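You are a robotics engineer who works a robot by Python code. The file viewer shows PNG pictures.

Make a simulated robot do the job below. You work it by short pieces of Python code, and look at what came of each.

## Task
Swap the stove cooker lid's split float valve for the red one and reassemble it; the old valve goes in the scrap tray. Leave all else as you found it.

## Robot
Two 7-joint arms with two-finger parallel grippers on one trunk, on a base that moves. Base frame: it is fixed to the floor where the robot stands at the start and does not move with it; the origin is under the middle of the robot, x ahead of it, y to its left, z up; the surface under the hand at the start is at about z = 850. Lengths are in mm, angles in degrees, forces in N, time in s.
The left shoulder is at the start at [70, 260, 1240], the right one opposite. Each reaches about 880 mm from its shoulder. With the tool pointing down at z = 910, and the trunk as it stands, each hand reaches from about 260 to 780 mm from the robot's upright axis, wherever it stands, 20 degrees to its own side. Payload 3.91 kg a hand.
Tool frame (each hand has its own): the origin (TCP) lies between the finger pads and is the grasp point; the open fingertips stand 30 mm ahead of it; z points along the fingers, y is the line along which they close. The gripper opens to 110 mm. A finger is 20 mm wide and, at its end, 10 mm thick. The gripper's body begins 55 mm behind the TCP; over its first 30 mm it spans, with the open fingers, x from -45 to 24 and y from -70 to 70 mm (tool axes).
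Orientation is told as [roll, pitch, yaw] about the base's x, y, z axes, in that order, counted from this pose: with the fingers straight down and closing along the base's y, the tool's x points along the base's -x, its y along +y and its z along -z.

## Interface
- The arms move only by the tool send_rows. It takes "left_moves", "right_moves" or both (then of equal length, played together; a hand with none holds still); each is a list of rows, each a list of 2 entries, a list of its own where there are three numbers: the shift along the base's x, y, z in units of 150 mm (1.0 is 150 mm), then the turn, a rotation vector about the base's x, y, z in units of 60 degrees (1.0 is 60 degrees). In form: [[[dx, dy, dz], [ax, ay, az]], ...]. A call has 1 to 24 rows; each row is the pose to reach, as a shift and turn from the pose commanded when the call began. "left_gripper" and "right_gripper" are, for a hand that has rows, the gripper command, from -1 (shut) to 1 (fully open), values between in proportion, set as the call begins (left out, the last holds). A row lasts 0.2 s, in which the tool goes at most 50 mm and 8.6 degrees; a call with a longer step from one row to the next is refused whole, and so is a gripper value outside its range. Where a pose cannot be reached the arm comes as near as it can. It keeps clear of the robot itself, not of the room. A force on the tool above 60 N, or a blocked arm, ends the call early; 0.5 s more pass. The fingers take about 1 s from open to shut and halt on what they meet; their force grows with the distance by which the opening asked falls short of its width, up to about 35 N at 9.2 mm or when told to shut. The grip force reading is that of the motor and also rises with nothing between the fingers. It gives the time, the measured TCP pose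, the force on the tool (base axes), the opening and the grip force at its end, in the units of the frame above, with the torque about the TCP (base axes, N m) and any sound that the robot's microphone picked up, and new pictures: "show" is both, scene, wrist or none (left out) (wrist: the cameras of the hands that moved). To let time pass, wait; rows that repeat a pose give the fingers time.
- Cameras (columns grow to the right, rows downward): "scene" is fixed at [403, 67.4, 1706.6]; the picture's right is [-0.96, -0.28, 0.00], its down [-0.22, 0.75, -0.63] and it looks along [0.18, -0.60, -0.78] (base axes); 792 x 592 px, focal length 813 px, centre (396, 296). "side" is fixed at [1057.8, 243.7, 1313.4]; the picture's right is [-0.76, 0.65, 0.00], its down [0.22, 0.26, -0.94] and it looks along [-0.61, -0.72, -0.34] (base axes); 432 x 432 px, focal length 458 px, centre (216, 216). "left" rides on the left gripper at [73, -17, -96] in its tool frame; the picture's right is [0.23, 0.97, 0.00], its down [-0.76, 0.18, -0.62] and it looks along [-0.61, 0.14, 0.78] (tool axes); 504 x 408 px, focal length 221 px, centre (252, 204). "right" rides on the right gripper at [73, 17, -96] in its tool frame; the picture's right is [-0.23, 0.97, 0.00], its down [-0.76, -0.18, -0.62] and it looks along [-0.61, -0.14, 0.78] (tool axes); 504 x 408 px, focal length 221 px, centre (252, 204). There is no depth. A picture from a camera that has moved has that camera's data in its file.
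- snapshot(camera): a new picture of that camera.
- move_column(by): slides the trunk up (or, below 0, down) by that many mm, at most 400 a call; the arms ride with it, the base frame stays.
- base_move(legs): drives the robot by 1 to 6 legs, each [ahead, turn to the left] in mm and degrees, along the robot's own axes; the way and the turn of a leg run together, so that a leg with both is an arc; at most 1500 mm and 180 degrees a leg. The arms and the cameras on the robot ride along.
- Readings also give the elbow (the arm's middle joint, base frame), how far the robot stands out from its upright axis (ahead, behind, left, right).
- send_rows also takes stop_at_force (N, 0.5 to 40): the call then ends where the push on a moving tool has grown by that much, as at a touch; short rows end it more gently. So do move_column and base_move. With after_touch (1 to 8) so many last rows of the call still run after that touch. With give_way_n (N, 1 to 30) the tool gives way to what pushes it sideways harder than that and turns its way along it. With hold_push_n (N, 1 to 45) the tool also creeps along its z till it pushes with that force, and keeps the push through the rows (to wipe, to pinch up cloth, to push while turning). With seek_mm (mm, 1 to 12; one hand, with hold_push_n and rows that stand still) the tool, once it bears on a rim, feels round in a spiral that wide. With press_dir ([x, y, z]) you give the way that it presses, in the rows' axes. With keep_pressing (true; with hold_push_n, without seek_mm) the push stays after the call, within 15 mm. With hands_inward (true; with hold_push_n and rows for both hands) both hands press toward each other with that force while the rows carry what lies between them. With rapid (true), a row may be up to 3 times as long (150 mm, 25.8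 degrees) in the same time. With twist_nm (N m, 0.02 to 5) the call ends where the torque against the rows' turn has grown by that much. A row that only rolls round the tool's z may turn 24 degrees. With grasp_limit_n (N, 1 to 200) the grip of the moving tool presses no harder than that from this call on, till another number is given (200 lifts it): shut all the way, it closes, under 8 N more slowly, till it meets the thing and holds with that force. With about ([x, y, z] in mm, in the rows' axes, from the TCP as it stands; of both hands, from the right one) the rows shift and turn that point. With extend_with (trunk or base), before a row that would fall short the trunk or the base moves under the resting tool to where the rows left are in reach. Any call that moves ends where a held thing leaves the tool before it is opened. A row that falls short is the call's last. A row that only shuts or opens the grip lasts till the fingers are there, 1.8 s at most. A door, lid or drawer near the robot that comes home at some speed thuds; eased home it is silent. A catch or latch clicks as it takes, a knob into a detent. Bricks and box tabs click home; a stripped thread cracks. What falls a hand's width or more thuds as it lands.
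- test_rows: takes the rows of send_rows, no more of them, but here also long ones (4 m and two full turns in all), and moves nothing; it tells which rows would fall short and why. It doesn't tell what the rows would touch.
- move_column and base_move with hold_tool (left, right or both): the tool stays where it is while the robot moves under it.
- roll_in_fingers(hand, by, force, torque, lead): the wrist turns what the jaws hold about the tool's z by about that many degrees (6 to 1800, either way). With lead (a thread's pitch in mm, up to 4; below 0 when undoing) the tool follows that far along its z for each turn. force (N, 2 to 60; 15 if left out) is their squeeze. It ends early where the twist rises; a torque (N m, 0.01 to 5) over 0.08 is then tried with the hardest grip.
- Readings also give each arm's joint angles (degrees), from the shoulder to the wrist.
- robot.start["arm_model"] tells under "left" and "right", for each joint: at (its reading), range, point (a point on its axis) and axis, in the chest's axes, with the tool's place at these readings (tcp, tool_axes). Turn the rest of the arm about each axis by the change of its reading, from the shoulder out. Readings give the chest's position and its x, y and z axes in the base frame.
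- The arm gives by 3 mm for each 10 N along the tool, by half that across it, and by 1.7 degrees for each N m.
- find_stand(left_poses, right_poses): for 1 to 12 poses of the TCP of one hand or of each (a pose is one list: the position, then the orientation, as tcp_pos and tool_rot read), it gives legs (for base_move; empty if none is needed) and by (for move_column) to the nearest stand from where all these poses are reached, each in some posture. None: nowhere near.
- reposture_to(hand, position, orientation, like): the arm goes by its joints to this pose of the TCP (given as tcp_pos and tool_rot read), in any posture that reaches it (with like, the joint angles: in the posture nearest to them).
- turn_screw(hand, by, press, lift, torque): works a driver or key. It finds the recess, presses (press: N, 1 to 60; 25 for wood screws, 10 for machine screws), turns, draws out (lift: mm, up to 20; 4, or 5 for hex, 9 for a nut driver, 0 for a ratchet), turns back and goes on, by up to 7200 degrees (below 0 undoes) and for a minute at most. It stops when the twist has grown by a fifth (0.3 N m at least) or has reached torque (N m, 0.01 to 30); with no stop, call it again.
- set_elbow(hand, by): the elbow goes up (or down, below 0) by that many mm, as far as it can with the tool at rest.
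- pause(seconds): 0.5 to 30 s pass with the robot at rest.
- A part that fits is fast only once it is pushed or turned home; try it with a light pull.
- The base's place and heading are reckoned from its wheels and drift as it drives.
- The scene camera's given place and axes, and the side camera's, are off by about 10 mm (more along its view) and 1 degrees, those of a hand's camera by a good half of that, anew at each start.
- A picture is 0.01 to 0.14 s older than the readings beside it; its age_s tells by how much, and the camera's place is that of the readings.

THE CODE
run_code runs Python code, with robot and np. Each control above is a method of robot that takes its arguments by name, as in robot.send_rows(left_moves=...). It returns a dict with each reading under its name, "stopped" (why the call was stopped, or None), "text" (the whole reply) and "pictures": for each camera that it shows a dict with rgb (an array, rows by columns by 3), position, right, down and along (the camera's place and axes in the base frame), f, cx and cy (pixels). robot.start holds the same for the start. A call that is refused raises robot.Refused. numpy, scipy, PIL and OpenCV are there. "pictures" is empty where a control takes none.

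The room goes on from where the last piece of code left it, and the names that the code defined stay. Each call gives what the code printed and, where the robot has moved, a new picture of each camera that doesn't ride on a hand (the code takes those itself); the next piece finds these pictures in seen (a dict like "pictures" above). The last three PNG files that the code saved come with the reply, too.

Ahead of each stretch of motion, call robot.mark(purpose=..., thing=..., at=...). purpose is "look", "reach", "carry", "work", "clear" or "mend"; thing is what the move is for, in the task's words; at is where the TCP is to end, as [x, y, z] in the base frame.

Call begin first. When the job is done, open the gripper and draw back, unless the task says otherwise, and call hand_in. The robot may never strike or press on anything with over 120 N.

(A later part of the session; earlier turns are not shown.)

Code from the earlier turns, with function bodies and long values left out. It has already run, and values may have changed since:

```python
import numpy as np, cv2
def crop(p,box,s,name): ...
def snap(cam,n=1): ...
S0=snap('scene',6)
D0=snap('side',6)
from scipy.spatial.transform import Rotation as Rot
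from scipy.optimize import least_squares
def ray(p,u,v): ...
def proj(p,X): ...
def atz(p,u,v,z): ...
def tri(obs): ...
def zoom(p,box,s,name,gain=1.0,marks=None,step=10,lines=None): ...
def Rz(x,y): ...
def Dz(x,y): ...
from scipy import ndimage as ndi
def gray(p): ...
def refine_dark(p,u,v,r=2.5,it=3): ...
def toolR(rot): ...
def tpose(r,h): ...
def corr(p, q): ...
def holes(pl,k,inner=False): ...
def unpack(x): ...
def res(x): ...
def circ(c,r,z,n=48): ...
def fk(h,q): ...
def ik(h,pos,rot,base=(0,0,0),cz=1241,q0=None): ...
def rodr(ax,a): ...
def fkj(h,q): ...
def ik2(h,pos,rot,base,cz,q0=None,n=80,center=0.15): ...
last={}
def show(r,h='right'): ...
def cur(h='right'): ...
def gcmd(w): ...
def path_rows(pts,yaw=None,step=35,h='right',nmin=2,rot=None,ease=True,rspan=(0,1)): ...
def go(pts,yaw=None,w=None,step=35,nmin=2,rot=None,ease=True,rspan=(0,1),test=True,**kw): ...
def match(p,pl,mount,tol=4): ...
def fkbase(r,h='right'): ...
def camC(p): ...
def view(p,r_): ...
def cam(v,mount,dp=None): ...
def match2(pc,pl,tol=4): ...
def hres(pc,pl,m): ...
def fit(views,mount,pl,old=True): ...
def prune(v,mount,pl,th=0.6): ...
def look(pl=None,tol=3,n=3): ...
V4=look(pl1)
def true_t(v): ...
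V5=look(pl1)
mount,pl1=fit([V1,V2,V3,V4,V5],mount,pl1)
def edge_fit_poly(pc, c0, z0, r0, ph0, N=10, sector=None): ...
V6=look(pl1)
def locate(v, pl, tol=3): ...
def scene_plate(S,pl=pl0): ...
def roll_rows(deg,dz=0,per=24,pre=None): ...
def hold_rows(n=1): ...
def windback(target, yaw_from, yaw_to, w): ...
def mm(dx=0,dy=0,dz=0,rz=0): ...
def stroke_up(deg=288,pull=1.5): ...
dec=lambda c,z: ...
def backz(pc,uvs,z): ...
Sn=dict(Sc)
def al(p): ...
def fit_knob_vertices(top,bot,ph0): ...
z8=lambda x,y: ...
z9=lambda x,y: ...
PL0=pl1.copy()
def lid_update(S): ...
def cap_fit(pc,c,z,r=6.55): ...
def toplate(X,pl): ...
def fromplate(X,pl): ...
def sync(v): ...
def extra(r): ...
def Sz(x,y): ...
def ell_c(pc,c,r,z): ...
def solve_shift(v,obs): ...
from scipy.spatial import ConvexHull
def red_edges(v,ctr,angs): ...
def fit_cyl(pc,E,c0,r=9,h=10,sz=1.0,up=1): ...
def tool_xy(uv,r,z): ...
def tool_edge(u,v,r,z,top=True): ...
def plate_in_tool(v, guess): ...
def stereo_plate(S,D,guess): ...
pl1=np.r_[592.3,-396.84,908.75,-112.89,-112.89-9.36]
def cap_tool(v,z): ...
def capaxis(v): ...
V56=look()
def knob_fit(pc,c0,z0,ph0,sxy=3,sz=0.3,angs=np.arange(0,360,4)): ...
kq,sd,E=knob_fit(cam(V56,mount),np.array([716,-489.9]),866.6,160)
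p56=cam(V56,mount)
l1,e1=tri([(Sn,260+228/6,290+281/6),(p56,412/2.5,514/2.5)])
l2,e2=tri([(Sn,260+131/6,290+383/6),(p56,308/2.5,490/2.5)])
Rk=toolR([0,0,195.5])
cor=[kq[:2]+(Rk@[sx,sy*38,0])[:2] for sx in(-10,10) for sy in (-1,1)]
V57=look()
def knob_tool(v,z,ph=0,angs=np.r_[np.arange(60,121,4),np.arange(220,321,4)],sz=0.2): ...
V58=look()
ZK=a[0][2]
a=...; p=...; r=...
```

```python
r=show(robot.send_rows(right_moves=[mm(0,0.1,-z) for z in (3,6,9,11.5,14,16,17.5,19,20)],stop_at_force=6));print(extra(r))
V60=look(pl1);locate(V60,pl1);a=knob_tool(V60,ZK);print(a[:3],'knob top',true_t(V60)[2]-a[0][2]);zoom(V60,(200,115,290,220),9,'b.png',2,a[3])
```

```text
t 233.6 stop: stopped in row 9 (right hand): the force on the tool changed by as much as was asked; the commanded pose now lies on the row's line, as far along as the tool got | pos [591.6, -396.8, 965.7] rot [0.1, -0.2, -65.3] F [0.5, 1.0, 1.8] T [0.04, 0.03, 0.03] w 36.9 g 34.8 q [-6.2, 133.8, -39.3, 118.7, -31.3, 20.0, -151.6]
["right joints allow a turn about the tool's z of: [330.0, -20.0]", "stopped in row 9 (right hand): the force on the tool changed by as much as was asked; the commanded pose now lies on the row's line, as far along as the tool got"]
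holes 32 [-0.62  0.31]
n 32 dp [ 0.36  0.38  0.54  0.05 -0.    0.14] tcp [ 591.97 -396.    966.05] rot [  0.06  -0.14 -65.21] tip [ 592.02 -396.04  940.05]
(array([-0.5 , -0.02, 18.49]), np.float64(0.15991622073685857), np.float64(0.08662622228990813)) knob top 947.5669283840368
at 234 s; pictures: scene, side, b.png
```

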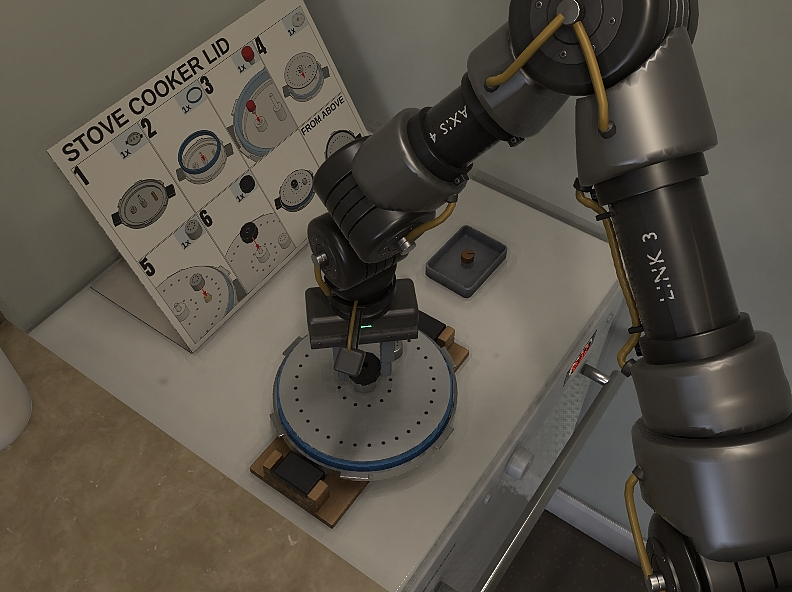

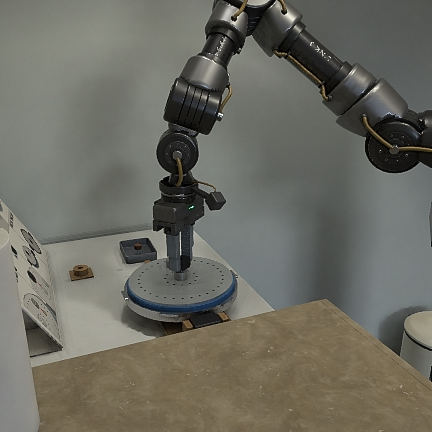

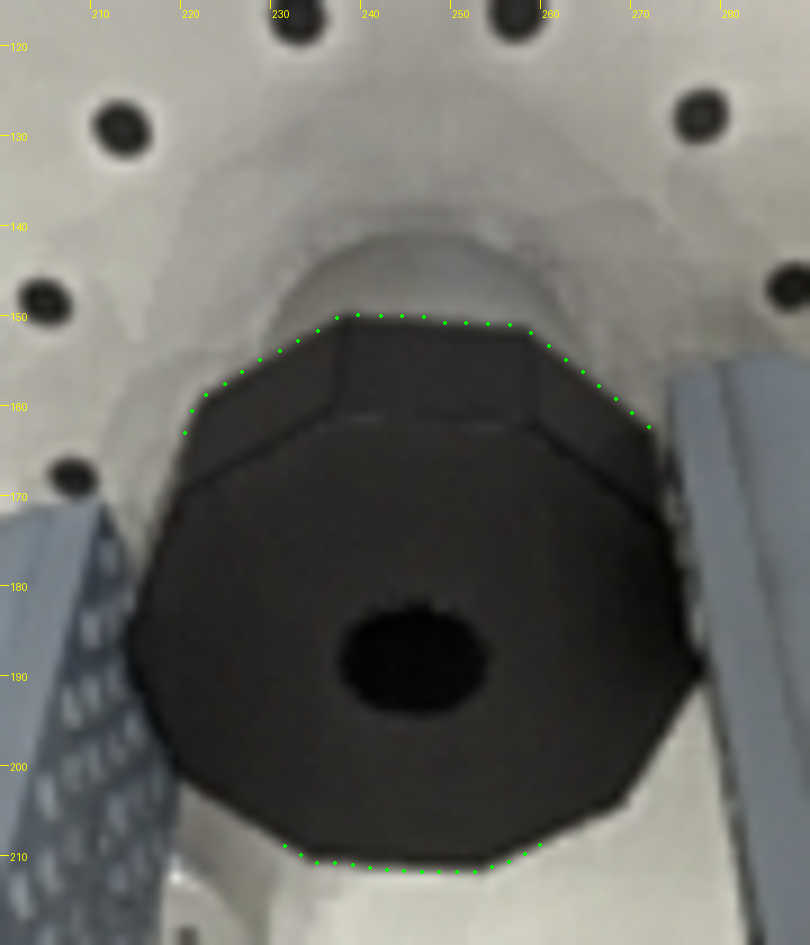

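```python
robot.mark(purpose='work',thing='knob (screw it down tight)',at=[592.2,-396.6,961])
def stroke_down(deg=288,tw=0.25,per=24):
    r=show(robot.send_rows(right_moves=roll_rows(-deg,-1.25*deg/360,per),twist_nm=tw));print(extra(r));return r
def measure_knob(zg,ph):
    global pl1
    pl1=lid_update(snap('scene',3))
    v=look(pl1);locate(v,pl1);q,sd,E=knob_fit(cam(v,mount,v['dp']),pl1[:2],zg,ph,sxy=0.4,sz=3);print('knob',q,sd);return v,q
r=stroke_down()
if r['stopped'] is None:
    r=show(robot.send_rows(right_moves=[mm(0,0,0.5)]*2+[[[0,0,0.5/150],a_[1]] for a_ in roll_rows(288)],right_gripper=gcmd(46)))
    v,q=measure_knob(946.7,last['right_tool_rot'][2])
```

```text
t 236.5 stop: None | pos [591.6, -396.6, 964.7] rot [0.1, 0.1, 7.0] F [-1.1, 1.1, -2.3] T [0.01, -0.04, 0.05] w 36.9 g 34.8 q [10.5, 119.4, -31.7, 117.4, -59.5, 17.0, 131.1]
["right joints allow a turn about the tool's z of: [40.0, -310.0]"]
t 240.4 stop: None | pos [591.9, -396.0, 965.7] rot [-0.2, -0.1, -65.1] F [-0.2, -0.1, 0.3] T [-0.01, 0.01, 0.03] w 45.9 g 0.1 q [-6.5, 133.9, -39.1, 118.5, -31.4, 20.3, -151.8]
lid shift [-0.61 -1.46  0.33] 21 0.032317863174762526
holes 33 [-0.32 -1.45]
n 32 dp [ 0.32 -0.84 -0.02 -0.03 -0.01  0.03] tcp [ 592.26 -396.69  965.9 ] rot [ -0.18  -0.16 -65.1 ] tip [ 592.22 -396.79  939.9 ]
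knob [ 591.92 -397.17  946.5   -64.78] 0.10406544953440289
at 240 s; pictures: scene, side
```

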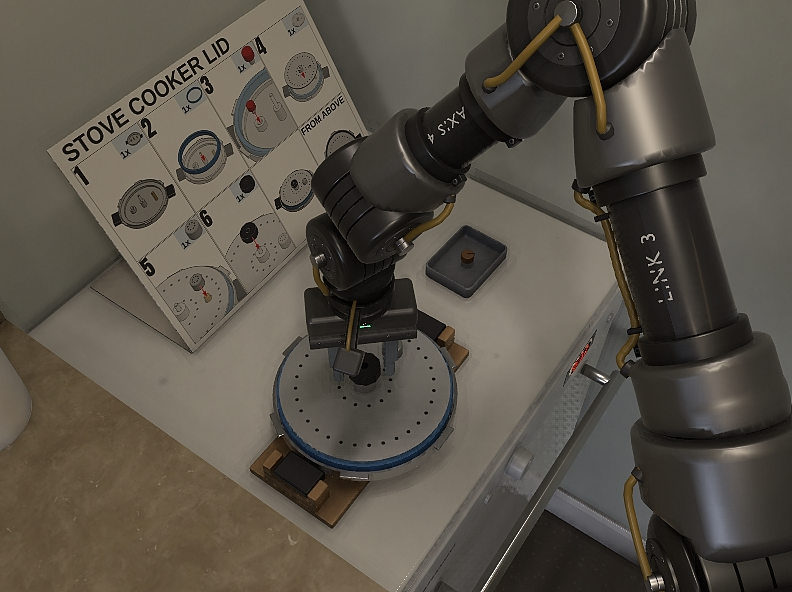

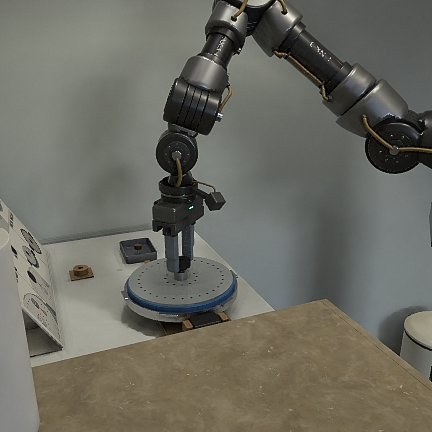

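```python
def regrip(v,q):
    Rr=Rot.from_rotvec(np.radians(v['dp'][3:])).as_matrix()@v['R'];tip=true_t(v)+Rr@[0,0,25]
    d=np.clip(np.r_[q[:2]-tip[:2],q[2]+18.6-true_t(v)[2]]*0.8,-1.5,1.5);print('corr',d)
    return show(robot.send_rows(right_moves=[mm(*d)]*2,right_gripper=-1))
for i in range(3):
    r=regrip(v,q)
    if not 35<r['right_gripper_width']<38.5: break
    r=stroke_down()
    if r['stopped'] is not None: break
    r=show(robot.send_rows(right_moves=[mm()]*2+roll_rows(288),right_gripper=gcmd(46)))
    v,q=measure_knob(q[2]-1,last['right_tool_rot'][2])
```

```text
corr [-0.24 -0.31 -0.64]
t 241.4 stop: None | pos [593.1, -396.8, 965.7] rot [-0.2, -0.3, -65.2] F [2.8, -1.2, 1.4] T [0.0, 0.02, -0.03] w 36.9 g 35.2 q [-6.3, 133.9, -39.2, 118.6, -31.4, 20.1, -151.8]
t 244.6 stop: None | pos [592.2, -397.1, 964.6] rot [-0.2, -0.1, 6.9] F [-1.2, 0.6, -0.1] T [0.0, -0.03, 0.03] w 36.9 g 34.7 q [10.6, 118.8, -31.3, 117.4, -60.2, 16.5, 131.4]
["right joints allow a turn about the tool's z of: [40.0, -310.0]"]
t 248.5 stop: None | pos [592.3, -396.1, 963.7] rot [-0.1, -0.5, -64.8] F [0.5, -0.3, 0.9] T [-0.04, -0.01, 0.01] w 45.8 g 0.1 q [-6.2, 133.4, -38.7, 118.7, -32.2, 19.6, -152.1]
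lid shift [-0.63 -1.48  0.33] 21 0.03347417986141024
holes 32 [ 0.63 -1.07]
n 31 dp [-0.28 -0.81 -0.01  0.06  0.03  0.01] tcp [ 592.25 -396.48  964.11] rot [ -0.11  -0.42 -64.82] tip [ 592.28 -396.67  938.12]
knob [ 591.88 -397.22  945.45  -65.22] 0.10934811273156697
corr [-0.32 -0.44 -0.05]
t 249.5 stop: None | pos [592.7, -396.2, 962.0] rot [-0.1, -0.4, -65.2] F [1.3, 0.6, 0.3] T [-0.01, 0.01, 0.01] w 36.7 g 34.3 q [-6.1, 133.3, -38.8, 118.7, -32.3, 19.5, -151.9]
t 252.6 stop: None | pos [591.1, -397.7, 961.5] rot [0.0, -0.3, 6.8] F [-0.6, 2.6, 0.6] T [-0.01, 0.02, 0.02] w 36.7 g 34.7 q [10.8, 118.7, -31.8, 117.5, -59.9, 16.1, 131.4]
["right joints allow a turn about the tool's z of: [40.0, -310.0]"]
t 256.2 stop: None | pos [591.9, -397.2, 965.3] rot [0.0, -0.4, -65.0] F [0.7, -0.1, -0.5] T [-0.04, -0.01, 0.0] w 45.6 g 0.0 q [-6.2, 133.4, -39.1, 118.7, -31.8, 19.6, -152.0]
lid shift [-0.66 -1.63  0.22] 21 0.034782715099528586
holes 32 [ 0.94 -0.6 ]
n 31 dp [-0.53 -0.69 -0.57  0.    0.05 -0.14] tcp [ 591.71 -397.34  964.03] rot [ -0.03  -0.35 -65.14] tip [ 591.76 -397.49  938.03]
knob [ 591.83 -397.32  944.51  -65.07] 0.10313356997107803
corr [ 0.06  0.13 -0.74]
t 257.2 stop: None | pos [592.3, -397.5, 965.0] rot [-0.1, -0.4, -65.0] F [-0.7, -0.6, 0.2] T [0.02, 0.02, 0.01] w 36.7 g 35.0 q [-6.2, 133.3, -39.0, 118.6, -31.9, 19.6, -152.1]
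t 260.2 stop: None | pos [591.8, -397.4, 961.8] rot [0.1, -0.3, 6.8] F [-0.4, -0.2, 2.1] T [-0.03, 0.08, 0.0] w 36.7 g 34.7 q [10.9, 118.6, -31.8, 117.3, -59.9, 16.2, 131.3]
["right joints allow a turn about the tool's z of: [40.0, -310.0]"]
t 264.3 stop: None | pos [592.6, -397.4, 960.4] rot [-0.1, -0.3, -65.0] F [0.0, 0.4, 0.2] T [0.0, 0.02, -0.01] w 45.8 g 0.0 q [-6.4, 133.0, -39.0, 118.6, -31.9, 19.3, -152.1]
lid shift [-0.67 -1.63  0.22] 22 0.03541895516881943
holes 30 [ 0.57 -0.83]
n 30 dp [-0.21 -0.5   0.25  0.01  0.06 -0.03] tcp [ 591.33 -397.9   960.99] rot [ -0.15  -0.27 -65.05] tip [ 591.32 -398.04  934.99]
knob [ 591.82 -397.3   943.57  -65.23] 0.09075496468724964
at 264 s; pictures: scene, side
```

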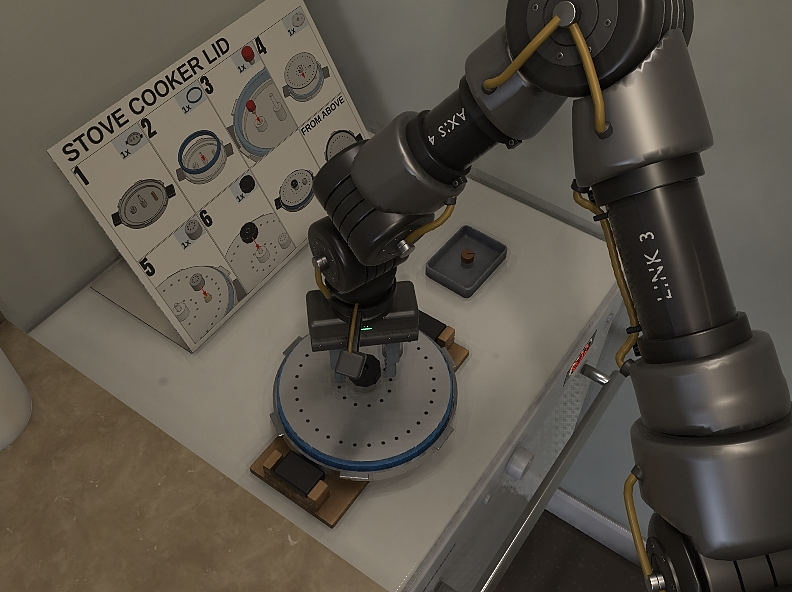

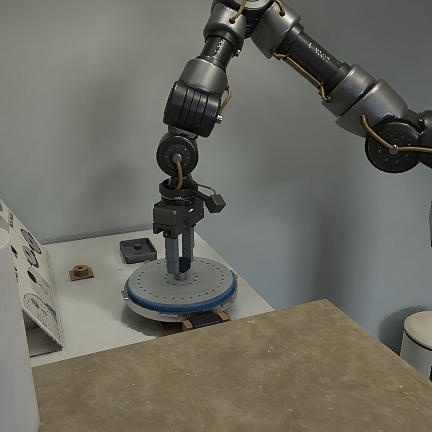

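```python
r=regrip(v,q)
angs=[23*(i+1) for i in range(9)]+[207+12,207+24]+[231+6.4*(i+1) for i in range(13)]
r=show(robot.send_rows(right_moves=[mm(0,0,-1.25*a_/360,-a_) for a_ in angs],twist_nm=0.35));print(extra(r))
pl1=lid_update(snap('scene',3));V70=look(pl1);locate(V70,pl1);a=knob_tool(V70,18.6,sz=1);print(a[:3],'knob top',true_t(V70)[2]-a[0][2])
```

```text
corr [0.4  0.59 0.94]
t 265.3 stop: None | pos [593.0, -396.8, 961.1] rot [-0.1, -0.3, -65.0] F [1.8, 0.8, 0.7] T [-0.01, -0.03, -0.03] w 36.8 g 35.1 q [-6.3, 133.1, -39.0, 118.7, -32.0, 19.4, -152.1]
t 271.2 stop: None | pos [592.0, -397.2, 960.0] rot [-0.2, -0.2, -18.8] F [-0.7, 0.2, 0.6] T [-0.01, 0.0, 0.25] w 36.8 g 35.3 q [11.4, 117.5, -31.2, 117.2, -61.7, 15.7, 156.7]
["right joints allow a turn about the tool's z of: [10.0, -330.0]"]
lid shift [-0.5  -1.85 -0.31] 21 0.04167294884281837
holes 30 [ 0.59 -0.49]
n 30 dp [-0.09 -0.29  0.81 -0.02  0.06  0.1 ] tcp [ 591.96 -397.39  960.92] rot [ -0.23  -0.09 -18.67] tip [ 591.96 -397.51  934.92]
(array([-0.14, -0.04, 18.61]), np.float64(-0.7420688566790541), np.float64(0.07885410001458126)) knob top 942.3161556659722
at 271 s; pictures: scene, side
```

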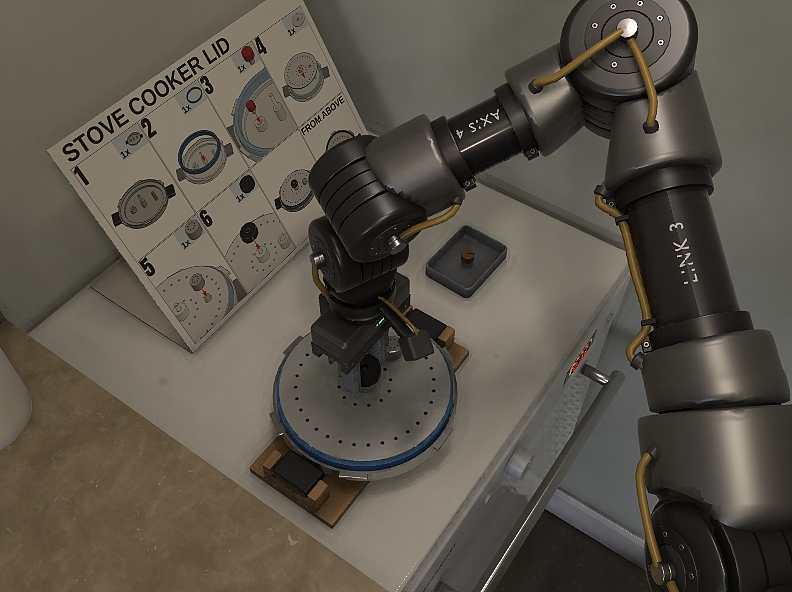

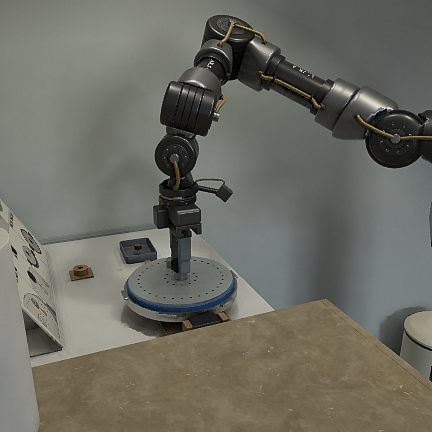

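```python
r=show(robot.send_rows(right_moves=[mm(0,0,0,-2*(i+1)) for i in range(5)]+[mm(0,0,0,-10)]*2,twist_nm=0.25));print(extra(r))
pl1=lid_update(snap('scene',3));V71=look(pl1);locate(V71,pl1);a=knob_tool(V71,18.6,sz=1);print(a[:3],'knob top',true_t(V71)[2]-a[0][2])
```

```text
t 272.7 stop: None | pos [592.1, -397.2, 960.0] rot [-0.1, -0.1, -28.8] F [0.1, -2.7, 2.0] T [-0.03, 0.0, 0.29] w 36.8 g 35.3 q [12.0, 117.0, -30.9, 117.1, -62.8, 15.6, 166.6]
['right_mean force: [0.84, -2.47, 0.94]', "right joints allow a turn about the tool's z of: [0.0, -340.0]"]
lid shift [-0.5  -1.85 -0.43] 22 0.04014690394646424
holes 31 [ 0.6 -0.4]
n 31 dp [-0.23 -0.2   0.94 -0.02  0.04  0.03] tcp [ 591.98 -397.4   960.91] rot [ -0.2   -0.07 -28.79] tip [ 591.97 -397.49  934.91]
(array([-0.08, -0.05, 18.48]), np.float64(-0.7226483921373386), np.float64(0.1125394836182636)) knob top 942.4277146219397
at 273 s; pictures: scene, side
```

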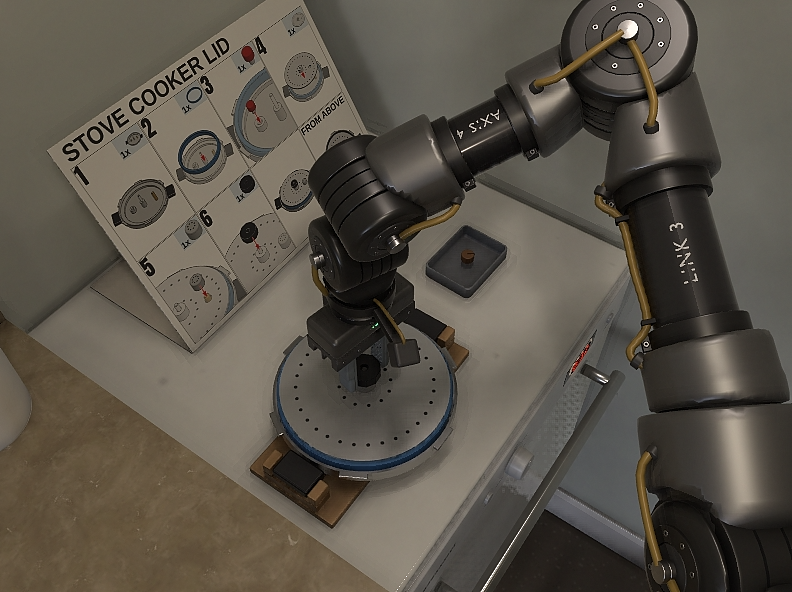

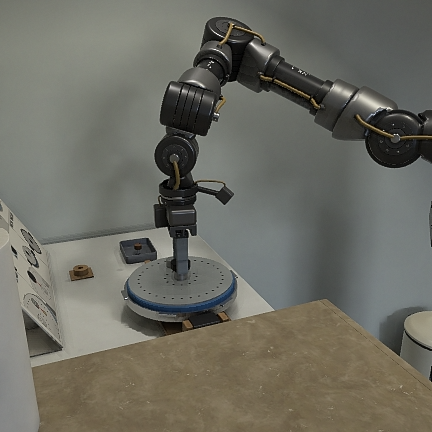

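```python
def kh(vv,pl,zg,ph,**k):
    vv=dict(vv);dp=np.zeros(6)
    for tl in (3,1.0,0.5):
        vv['m']=match2(cam(vv,mount,dp),pl,tl)
        dp=least_squares(lambda d:np.r_[hres(cam(vv,mount,d),pl,vv['m'])/0.1,d/[2,2,2,.3,.3,.3]],dp,loss='soft_l1').x
    return knob_fit(cam(vv,mount,dp),pl[:2],zg,ph,sz=3,**k)[:2]
for nm,vv,pl_,zg,ph in (('orig tight',V4,PL0,942.5,23.8),('360 out',V5,PL0,943.7,23.8),('1350 out',V6,PL0,947.2,5.9),('1152 in',v,np.r_[PL0[0]-.67,PL0[1]-1.63,PL0[2],PL0[3:]+.22],943.6,-65)):
    print(nm,kh(vv,pl_,zg,ph,sxy=1.0))
print('now',kh(V71,pl1,942.4,-29.5,sxy=1.0,angs=np.r_[np.arange(60,121,4),np.arange(220,321,4)]),pl1)
print('orig, same sectors',kh(V4,PL0,942.4,23.8,sxy=1.0,angs=np.r_[np.arange(60,121,4),np.arange(220,321,4)]),PL0)
```

```text
orig tight (array([ 592.67, -395.95,  942.38,   23.81]), np.float64(0.1087803076169962))
360 out (array([ 592.49, -396.01,  943.48,   23.45]), np.float64(0.08014610477305695))
1350 out (array([ 592.58, -395.92,  947.26,    5.69]), np.float64(0.10370999630050193))
1152 in (array([ 591.82, -397.3 ,  943.56,  -65.28]), np.float64(0.10091616093413336))
now (array([ 591.97, -397.53,  942.54,  -29.31]), np.float64(0.061058180851027544)) [ 592.1  -397.84  908.75 -113.88 -123.24]
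orig, same sectors (array([ 592.67, -395.97,  942.34,   23.62]), np.float64(0.08917337856127716)) [ 592.6  -395.99  908.75 -113.45 -122.81]
at 273 s; pictures: none, as the robot has not moved
```

```python
r=show(robot.send_rows(right_moves=[mm()]*2+roll_rows(36,per=19),right_gripper=gcmd(46)))
v,q=measure_knob(942.4,last['right_tool_rot'][2]);print(kh(v,pl1,942.4,q[3],sxy=1.0))
r=regrip(v,q)
r=show(robot.send_rows(right_moves=[mm(0,0,0,-1.5*(i+1)) for i in range(22)]+[mm(0,0,0,-33)]*2,twist_nm=0.45));print(extra(r))
pl1=lid_update(snap('scene',3));V72=look(pl1);locate(V72,pl1);a=knob_tool(V72,18.6,sz=1);print(a[:3],'knob top',true_t(V72)[2]-a[0][2])
```

```text
t 274.4 stop: None | pos [592.8, -394.9, 961.4] rot [-0.1, 0.0, 6.7] F [0.7, -0.4, 0.3] T [0.04, 0.0, -0.02] w 45.6 g 0.0 q [10.6, 118.2, -31.4, 117.5, -60.4, 15.9, 131.6]
lid shift [-0.5  -1.84 -0.45] 25 0.039113430422821525
holes 27 [0.97 1.57]
n 31 dp [-1.08 -0.54 -0.09  0.03  0.03  0.03] tcp [ 591.48 -395.99  960.8 ] rot [-0.1   0.01  6.71] tip [ 591.48 -396.04  934.8 ]
knob [ 592.16 -397.62  942.19    6.58] 0.10549118723599804
(array([ 592.16, -397.61,  942.18,    6.58]), np.float64(0.09758270149399095))
corr [ 0.55 -1.27 -0.01]
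t 274.9 stop: None | pos [592.1, -398.0, 960.9] rot [-0.1, -0.1, 6.6] F [-0.6, 2.3, 0.7] T [-0.09, -0.1, -0.02] w 36.9 g 34.9 q [10.6, 118.2, -31.5, 117.2, -60.4, 16.0, 131.4]
t 281.4 stop: None | pos [592.4, -398.2, 960.8] rot [0.1, -0.2, -25.6] F [-2.8, 2.9, -0.2] T [-0.02, 0.0, 0.37] w 35.1 g 35.0 q [12.3, 117.2, -31.5, 117.0, -62.3, 15.8, 163.1]
['right_mean force: [-1.42, 3.05, 0.22]', "right joints allow a turn about the tool's z of: [10.0, -340.0]"]
lid shift [-0.44 -1.85 -0.99] 21 0.03811922014729093
holes 31 [0.33 0.13]
n 30 dp [-0.25  0.02  0.68 -0.02  0.06  0.05] tcp [ 592.28 -397.65  961.27] rot [  0.06  -0.13 -25.58] tip [ 592.35 -397.65  935.27]
(array([ 0.24, -0.04, 18.87]), np.float64(-18.949156796319077), np.float64(0.08612929581983053)) knob top 942.39602109543
at 281 s; pictures: scene, side
```

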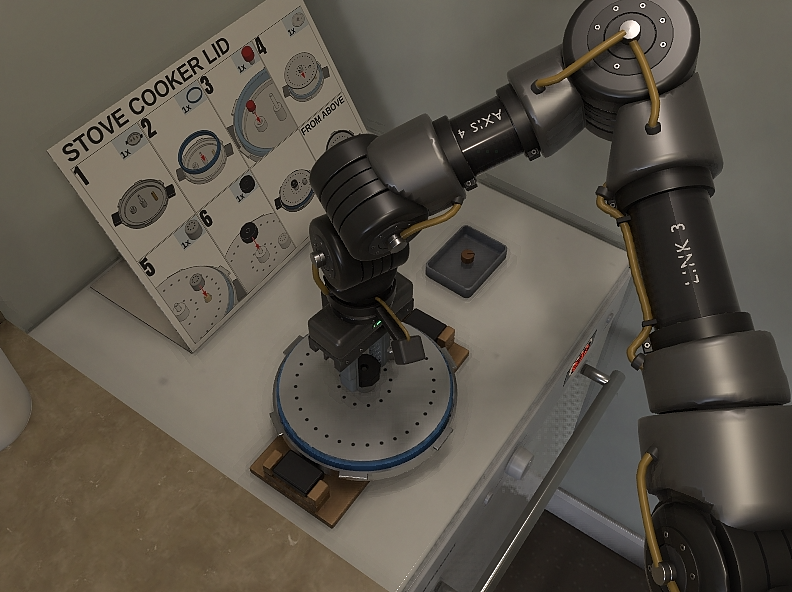

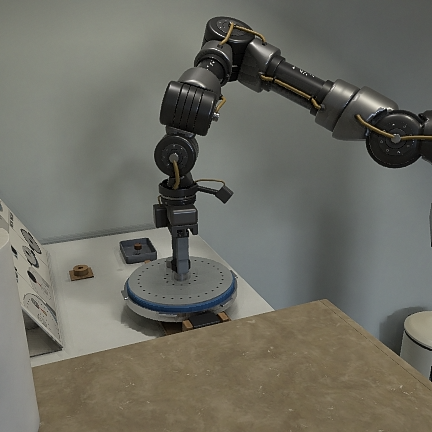

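```python
robot.mark(purpose='clear',thing='knob (tight); hand clear of the lid',at=[520,-400,1090])
r=show(robot.send_rows(right_moves=[mm()]*2,right_gripper=gcmd(48)));print(extra(r))
p,_=cur()
r=go([[p[0],p[1],995],[575,-398,1050],[520,-400,1090]],yaw=5,w=110,rspan=(0.2,1));print(extra(r))
VF=look(pl1);locate(VF,pl1);crop(VF['rgb'],(0,0,504,408),2.5,'r.png')
SF=snap('scene',6);DF=snap('side',6);print(stereo_plate(SF,DF,pl1))
pc=cam(VF,mount,VF['dp'])
a=np.hstack([D0['rgb'][235:335,55:250],DF['rgb'][235:335,55:250]]);crop(a,(0,0,390,100),4,'a.png')
a=np.hstack([S0['rgb'][210:490,255:520],SF['rgb'][210:490,255:520]]);crop(np.clip(a*1.4,0,255),(0,0,530,280),3,'b.png')
```

```text
t 282.2 stop: None | pos [591.7, -397.4, 961.3] rot [0.0, -0.2, -26.5] F [-0.4, -0.1, 0.0] T [-0.02, 0.04, -0.01] w 48.1 g 0.0 q [12.2, 117.1, -31.4, 116.9, -62.4, 15.7, 163.9]
['right_mean force: [-0.77, 0.54, 0.02]', "right joints allow a turn about the tool's z of: [10.0, -340.0]"]
t 284.1 stop: None | pos [521.3, -400.0, 1090.4] rot [-0.1, 0.0, 4.9] F [-0.8, -1.2, -0.7] T [-0.01, 0.0, 0.01] w 109.5 g 0.0 q [26.0, 136.0, -31.8, 125.7, -66.0, 33.2, 132.0]
["right joints allow a turn about the tool's z of: [40.0, -300.0]"]
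holes 40 [0.45 0.02]
n 39 dp [-0.16 -0.13  0.16 -0.13  0.02  0.04] tcp [ 520.81 -400.13 1090.56] rot [-0.28  0.02  4.89] tip [ 520.81 -400.26 1064.56]
(array([ 592.11, -397.72,  908.94, -114.46]), [27, 28])
at 284 s; pictures: scene, side, r.png, a.png, b.png
```

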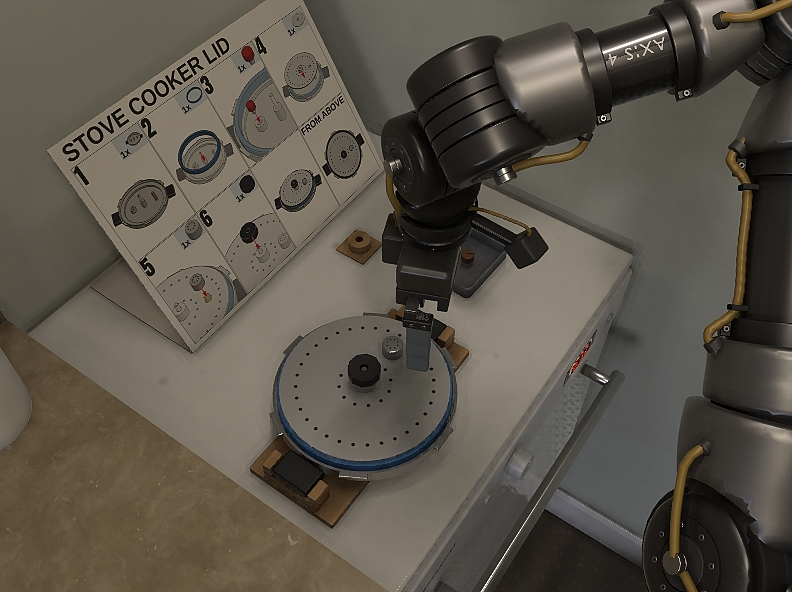

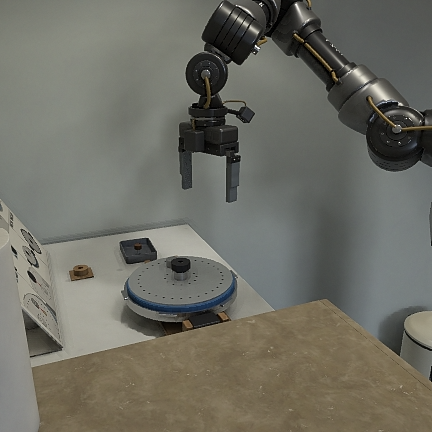

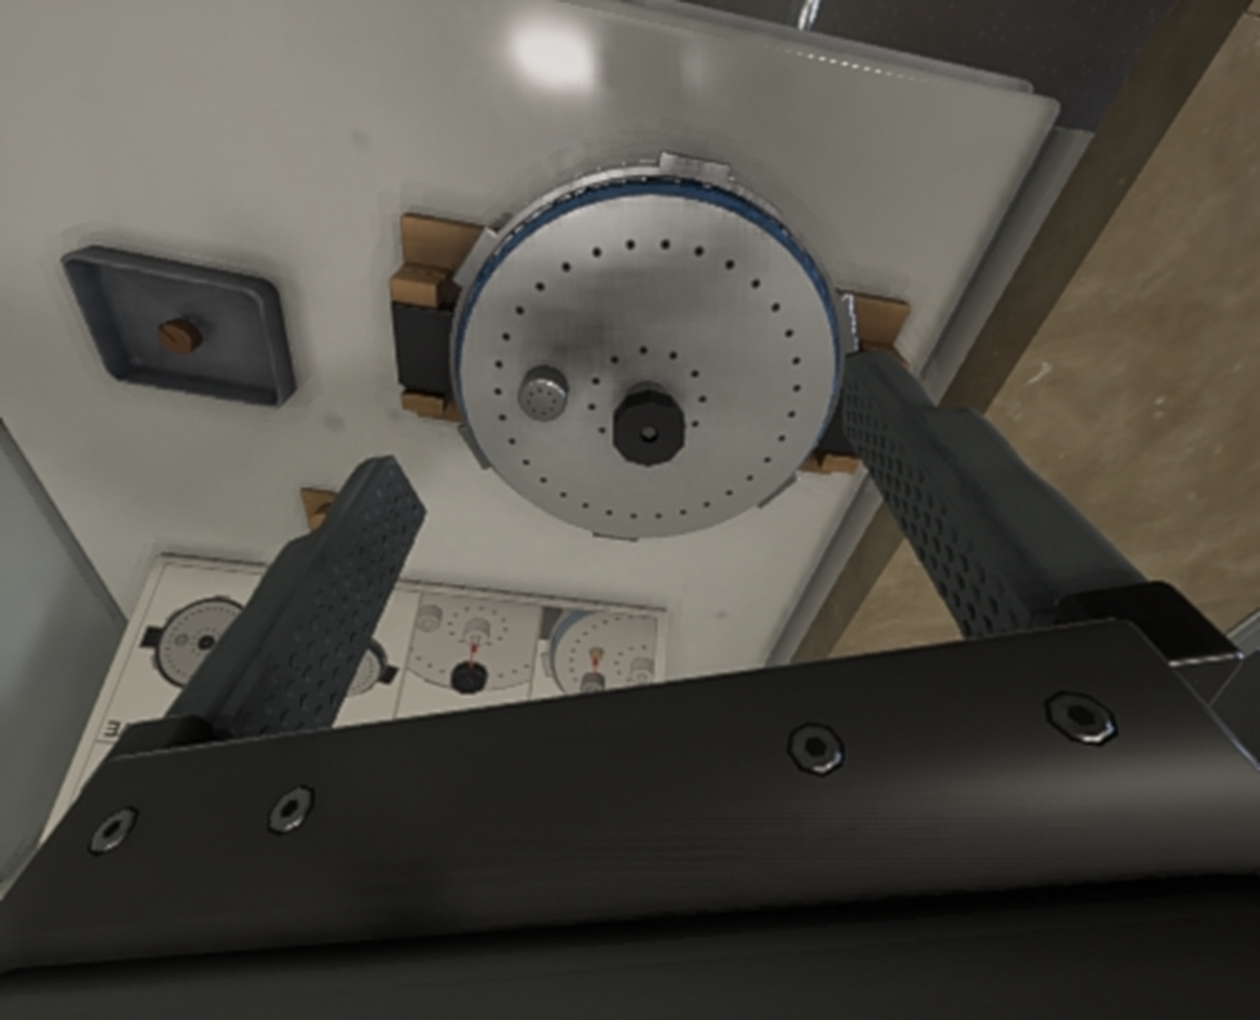

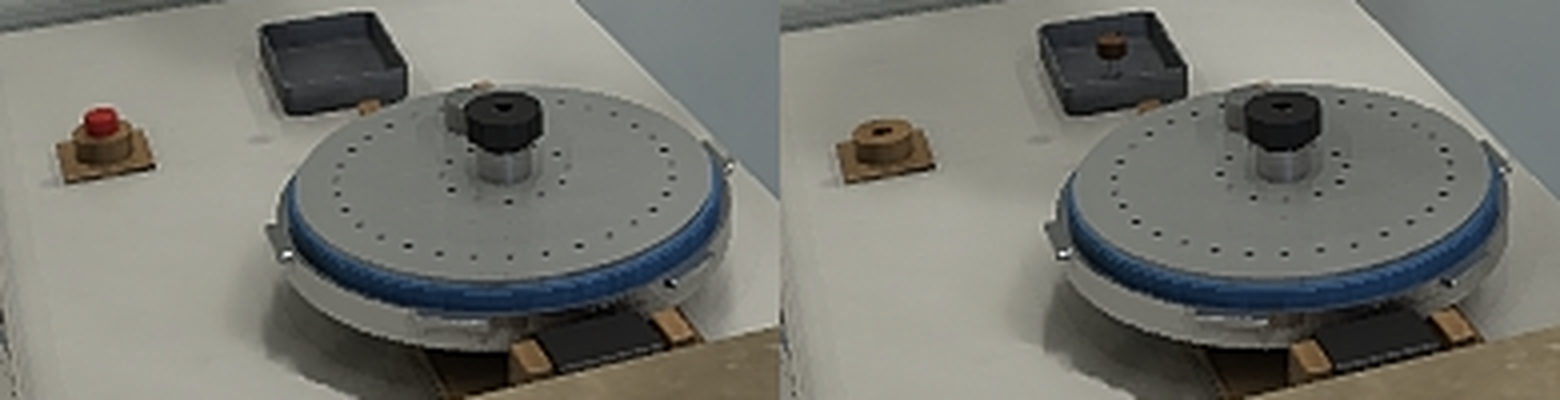

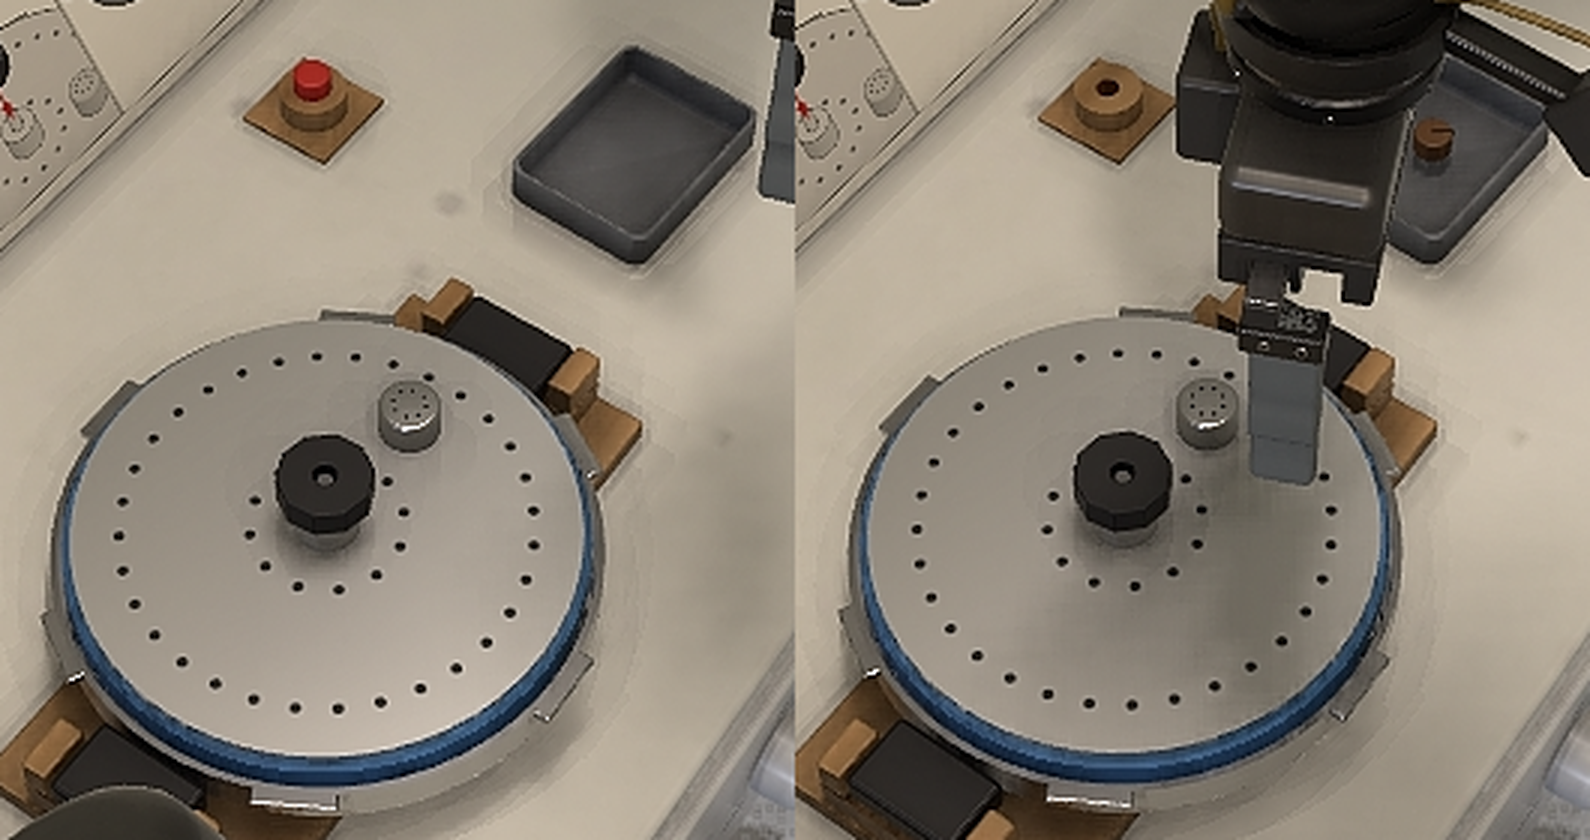

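Request:
hand_in()

```text
Handed in.
```

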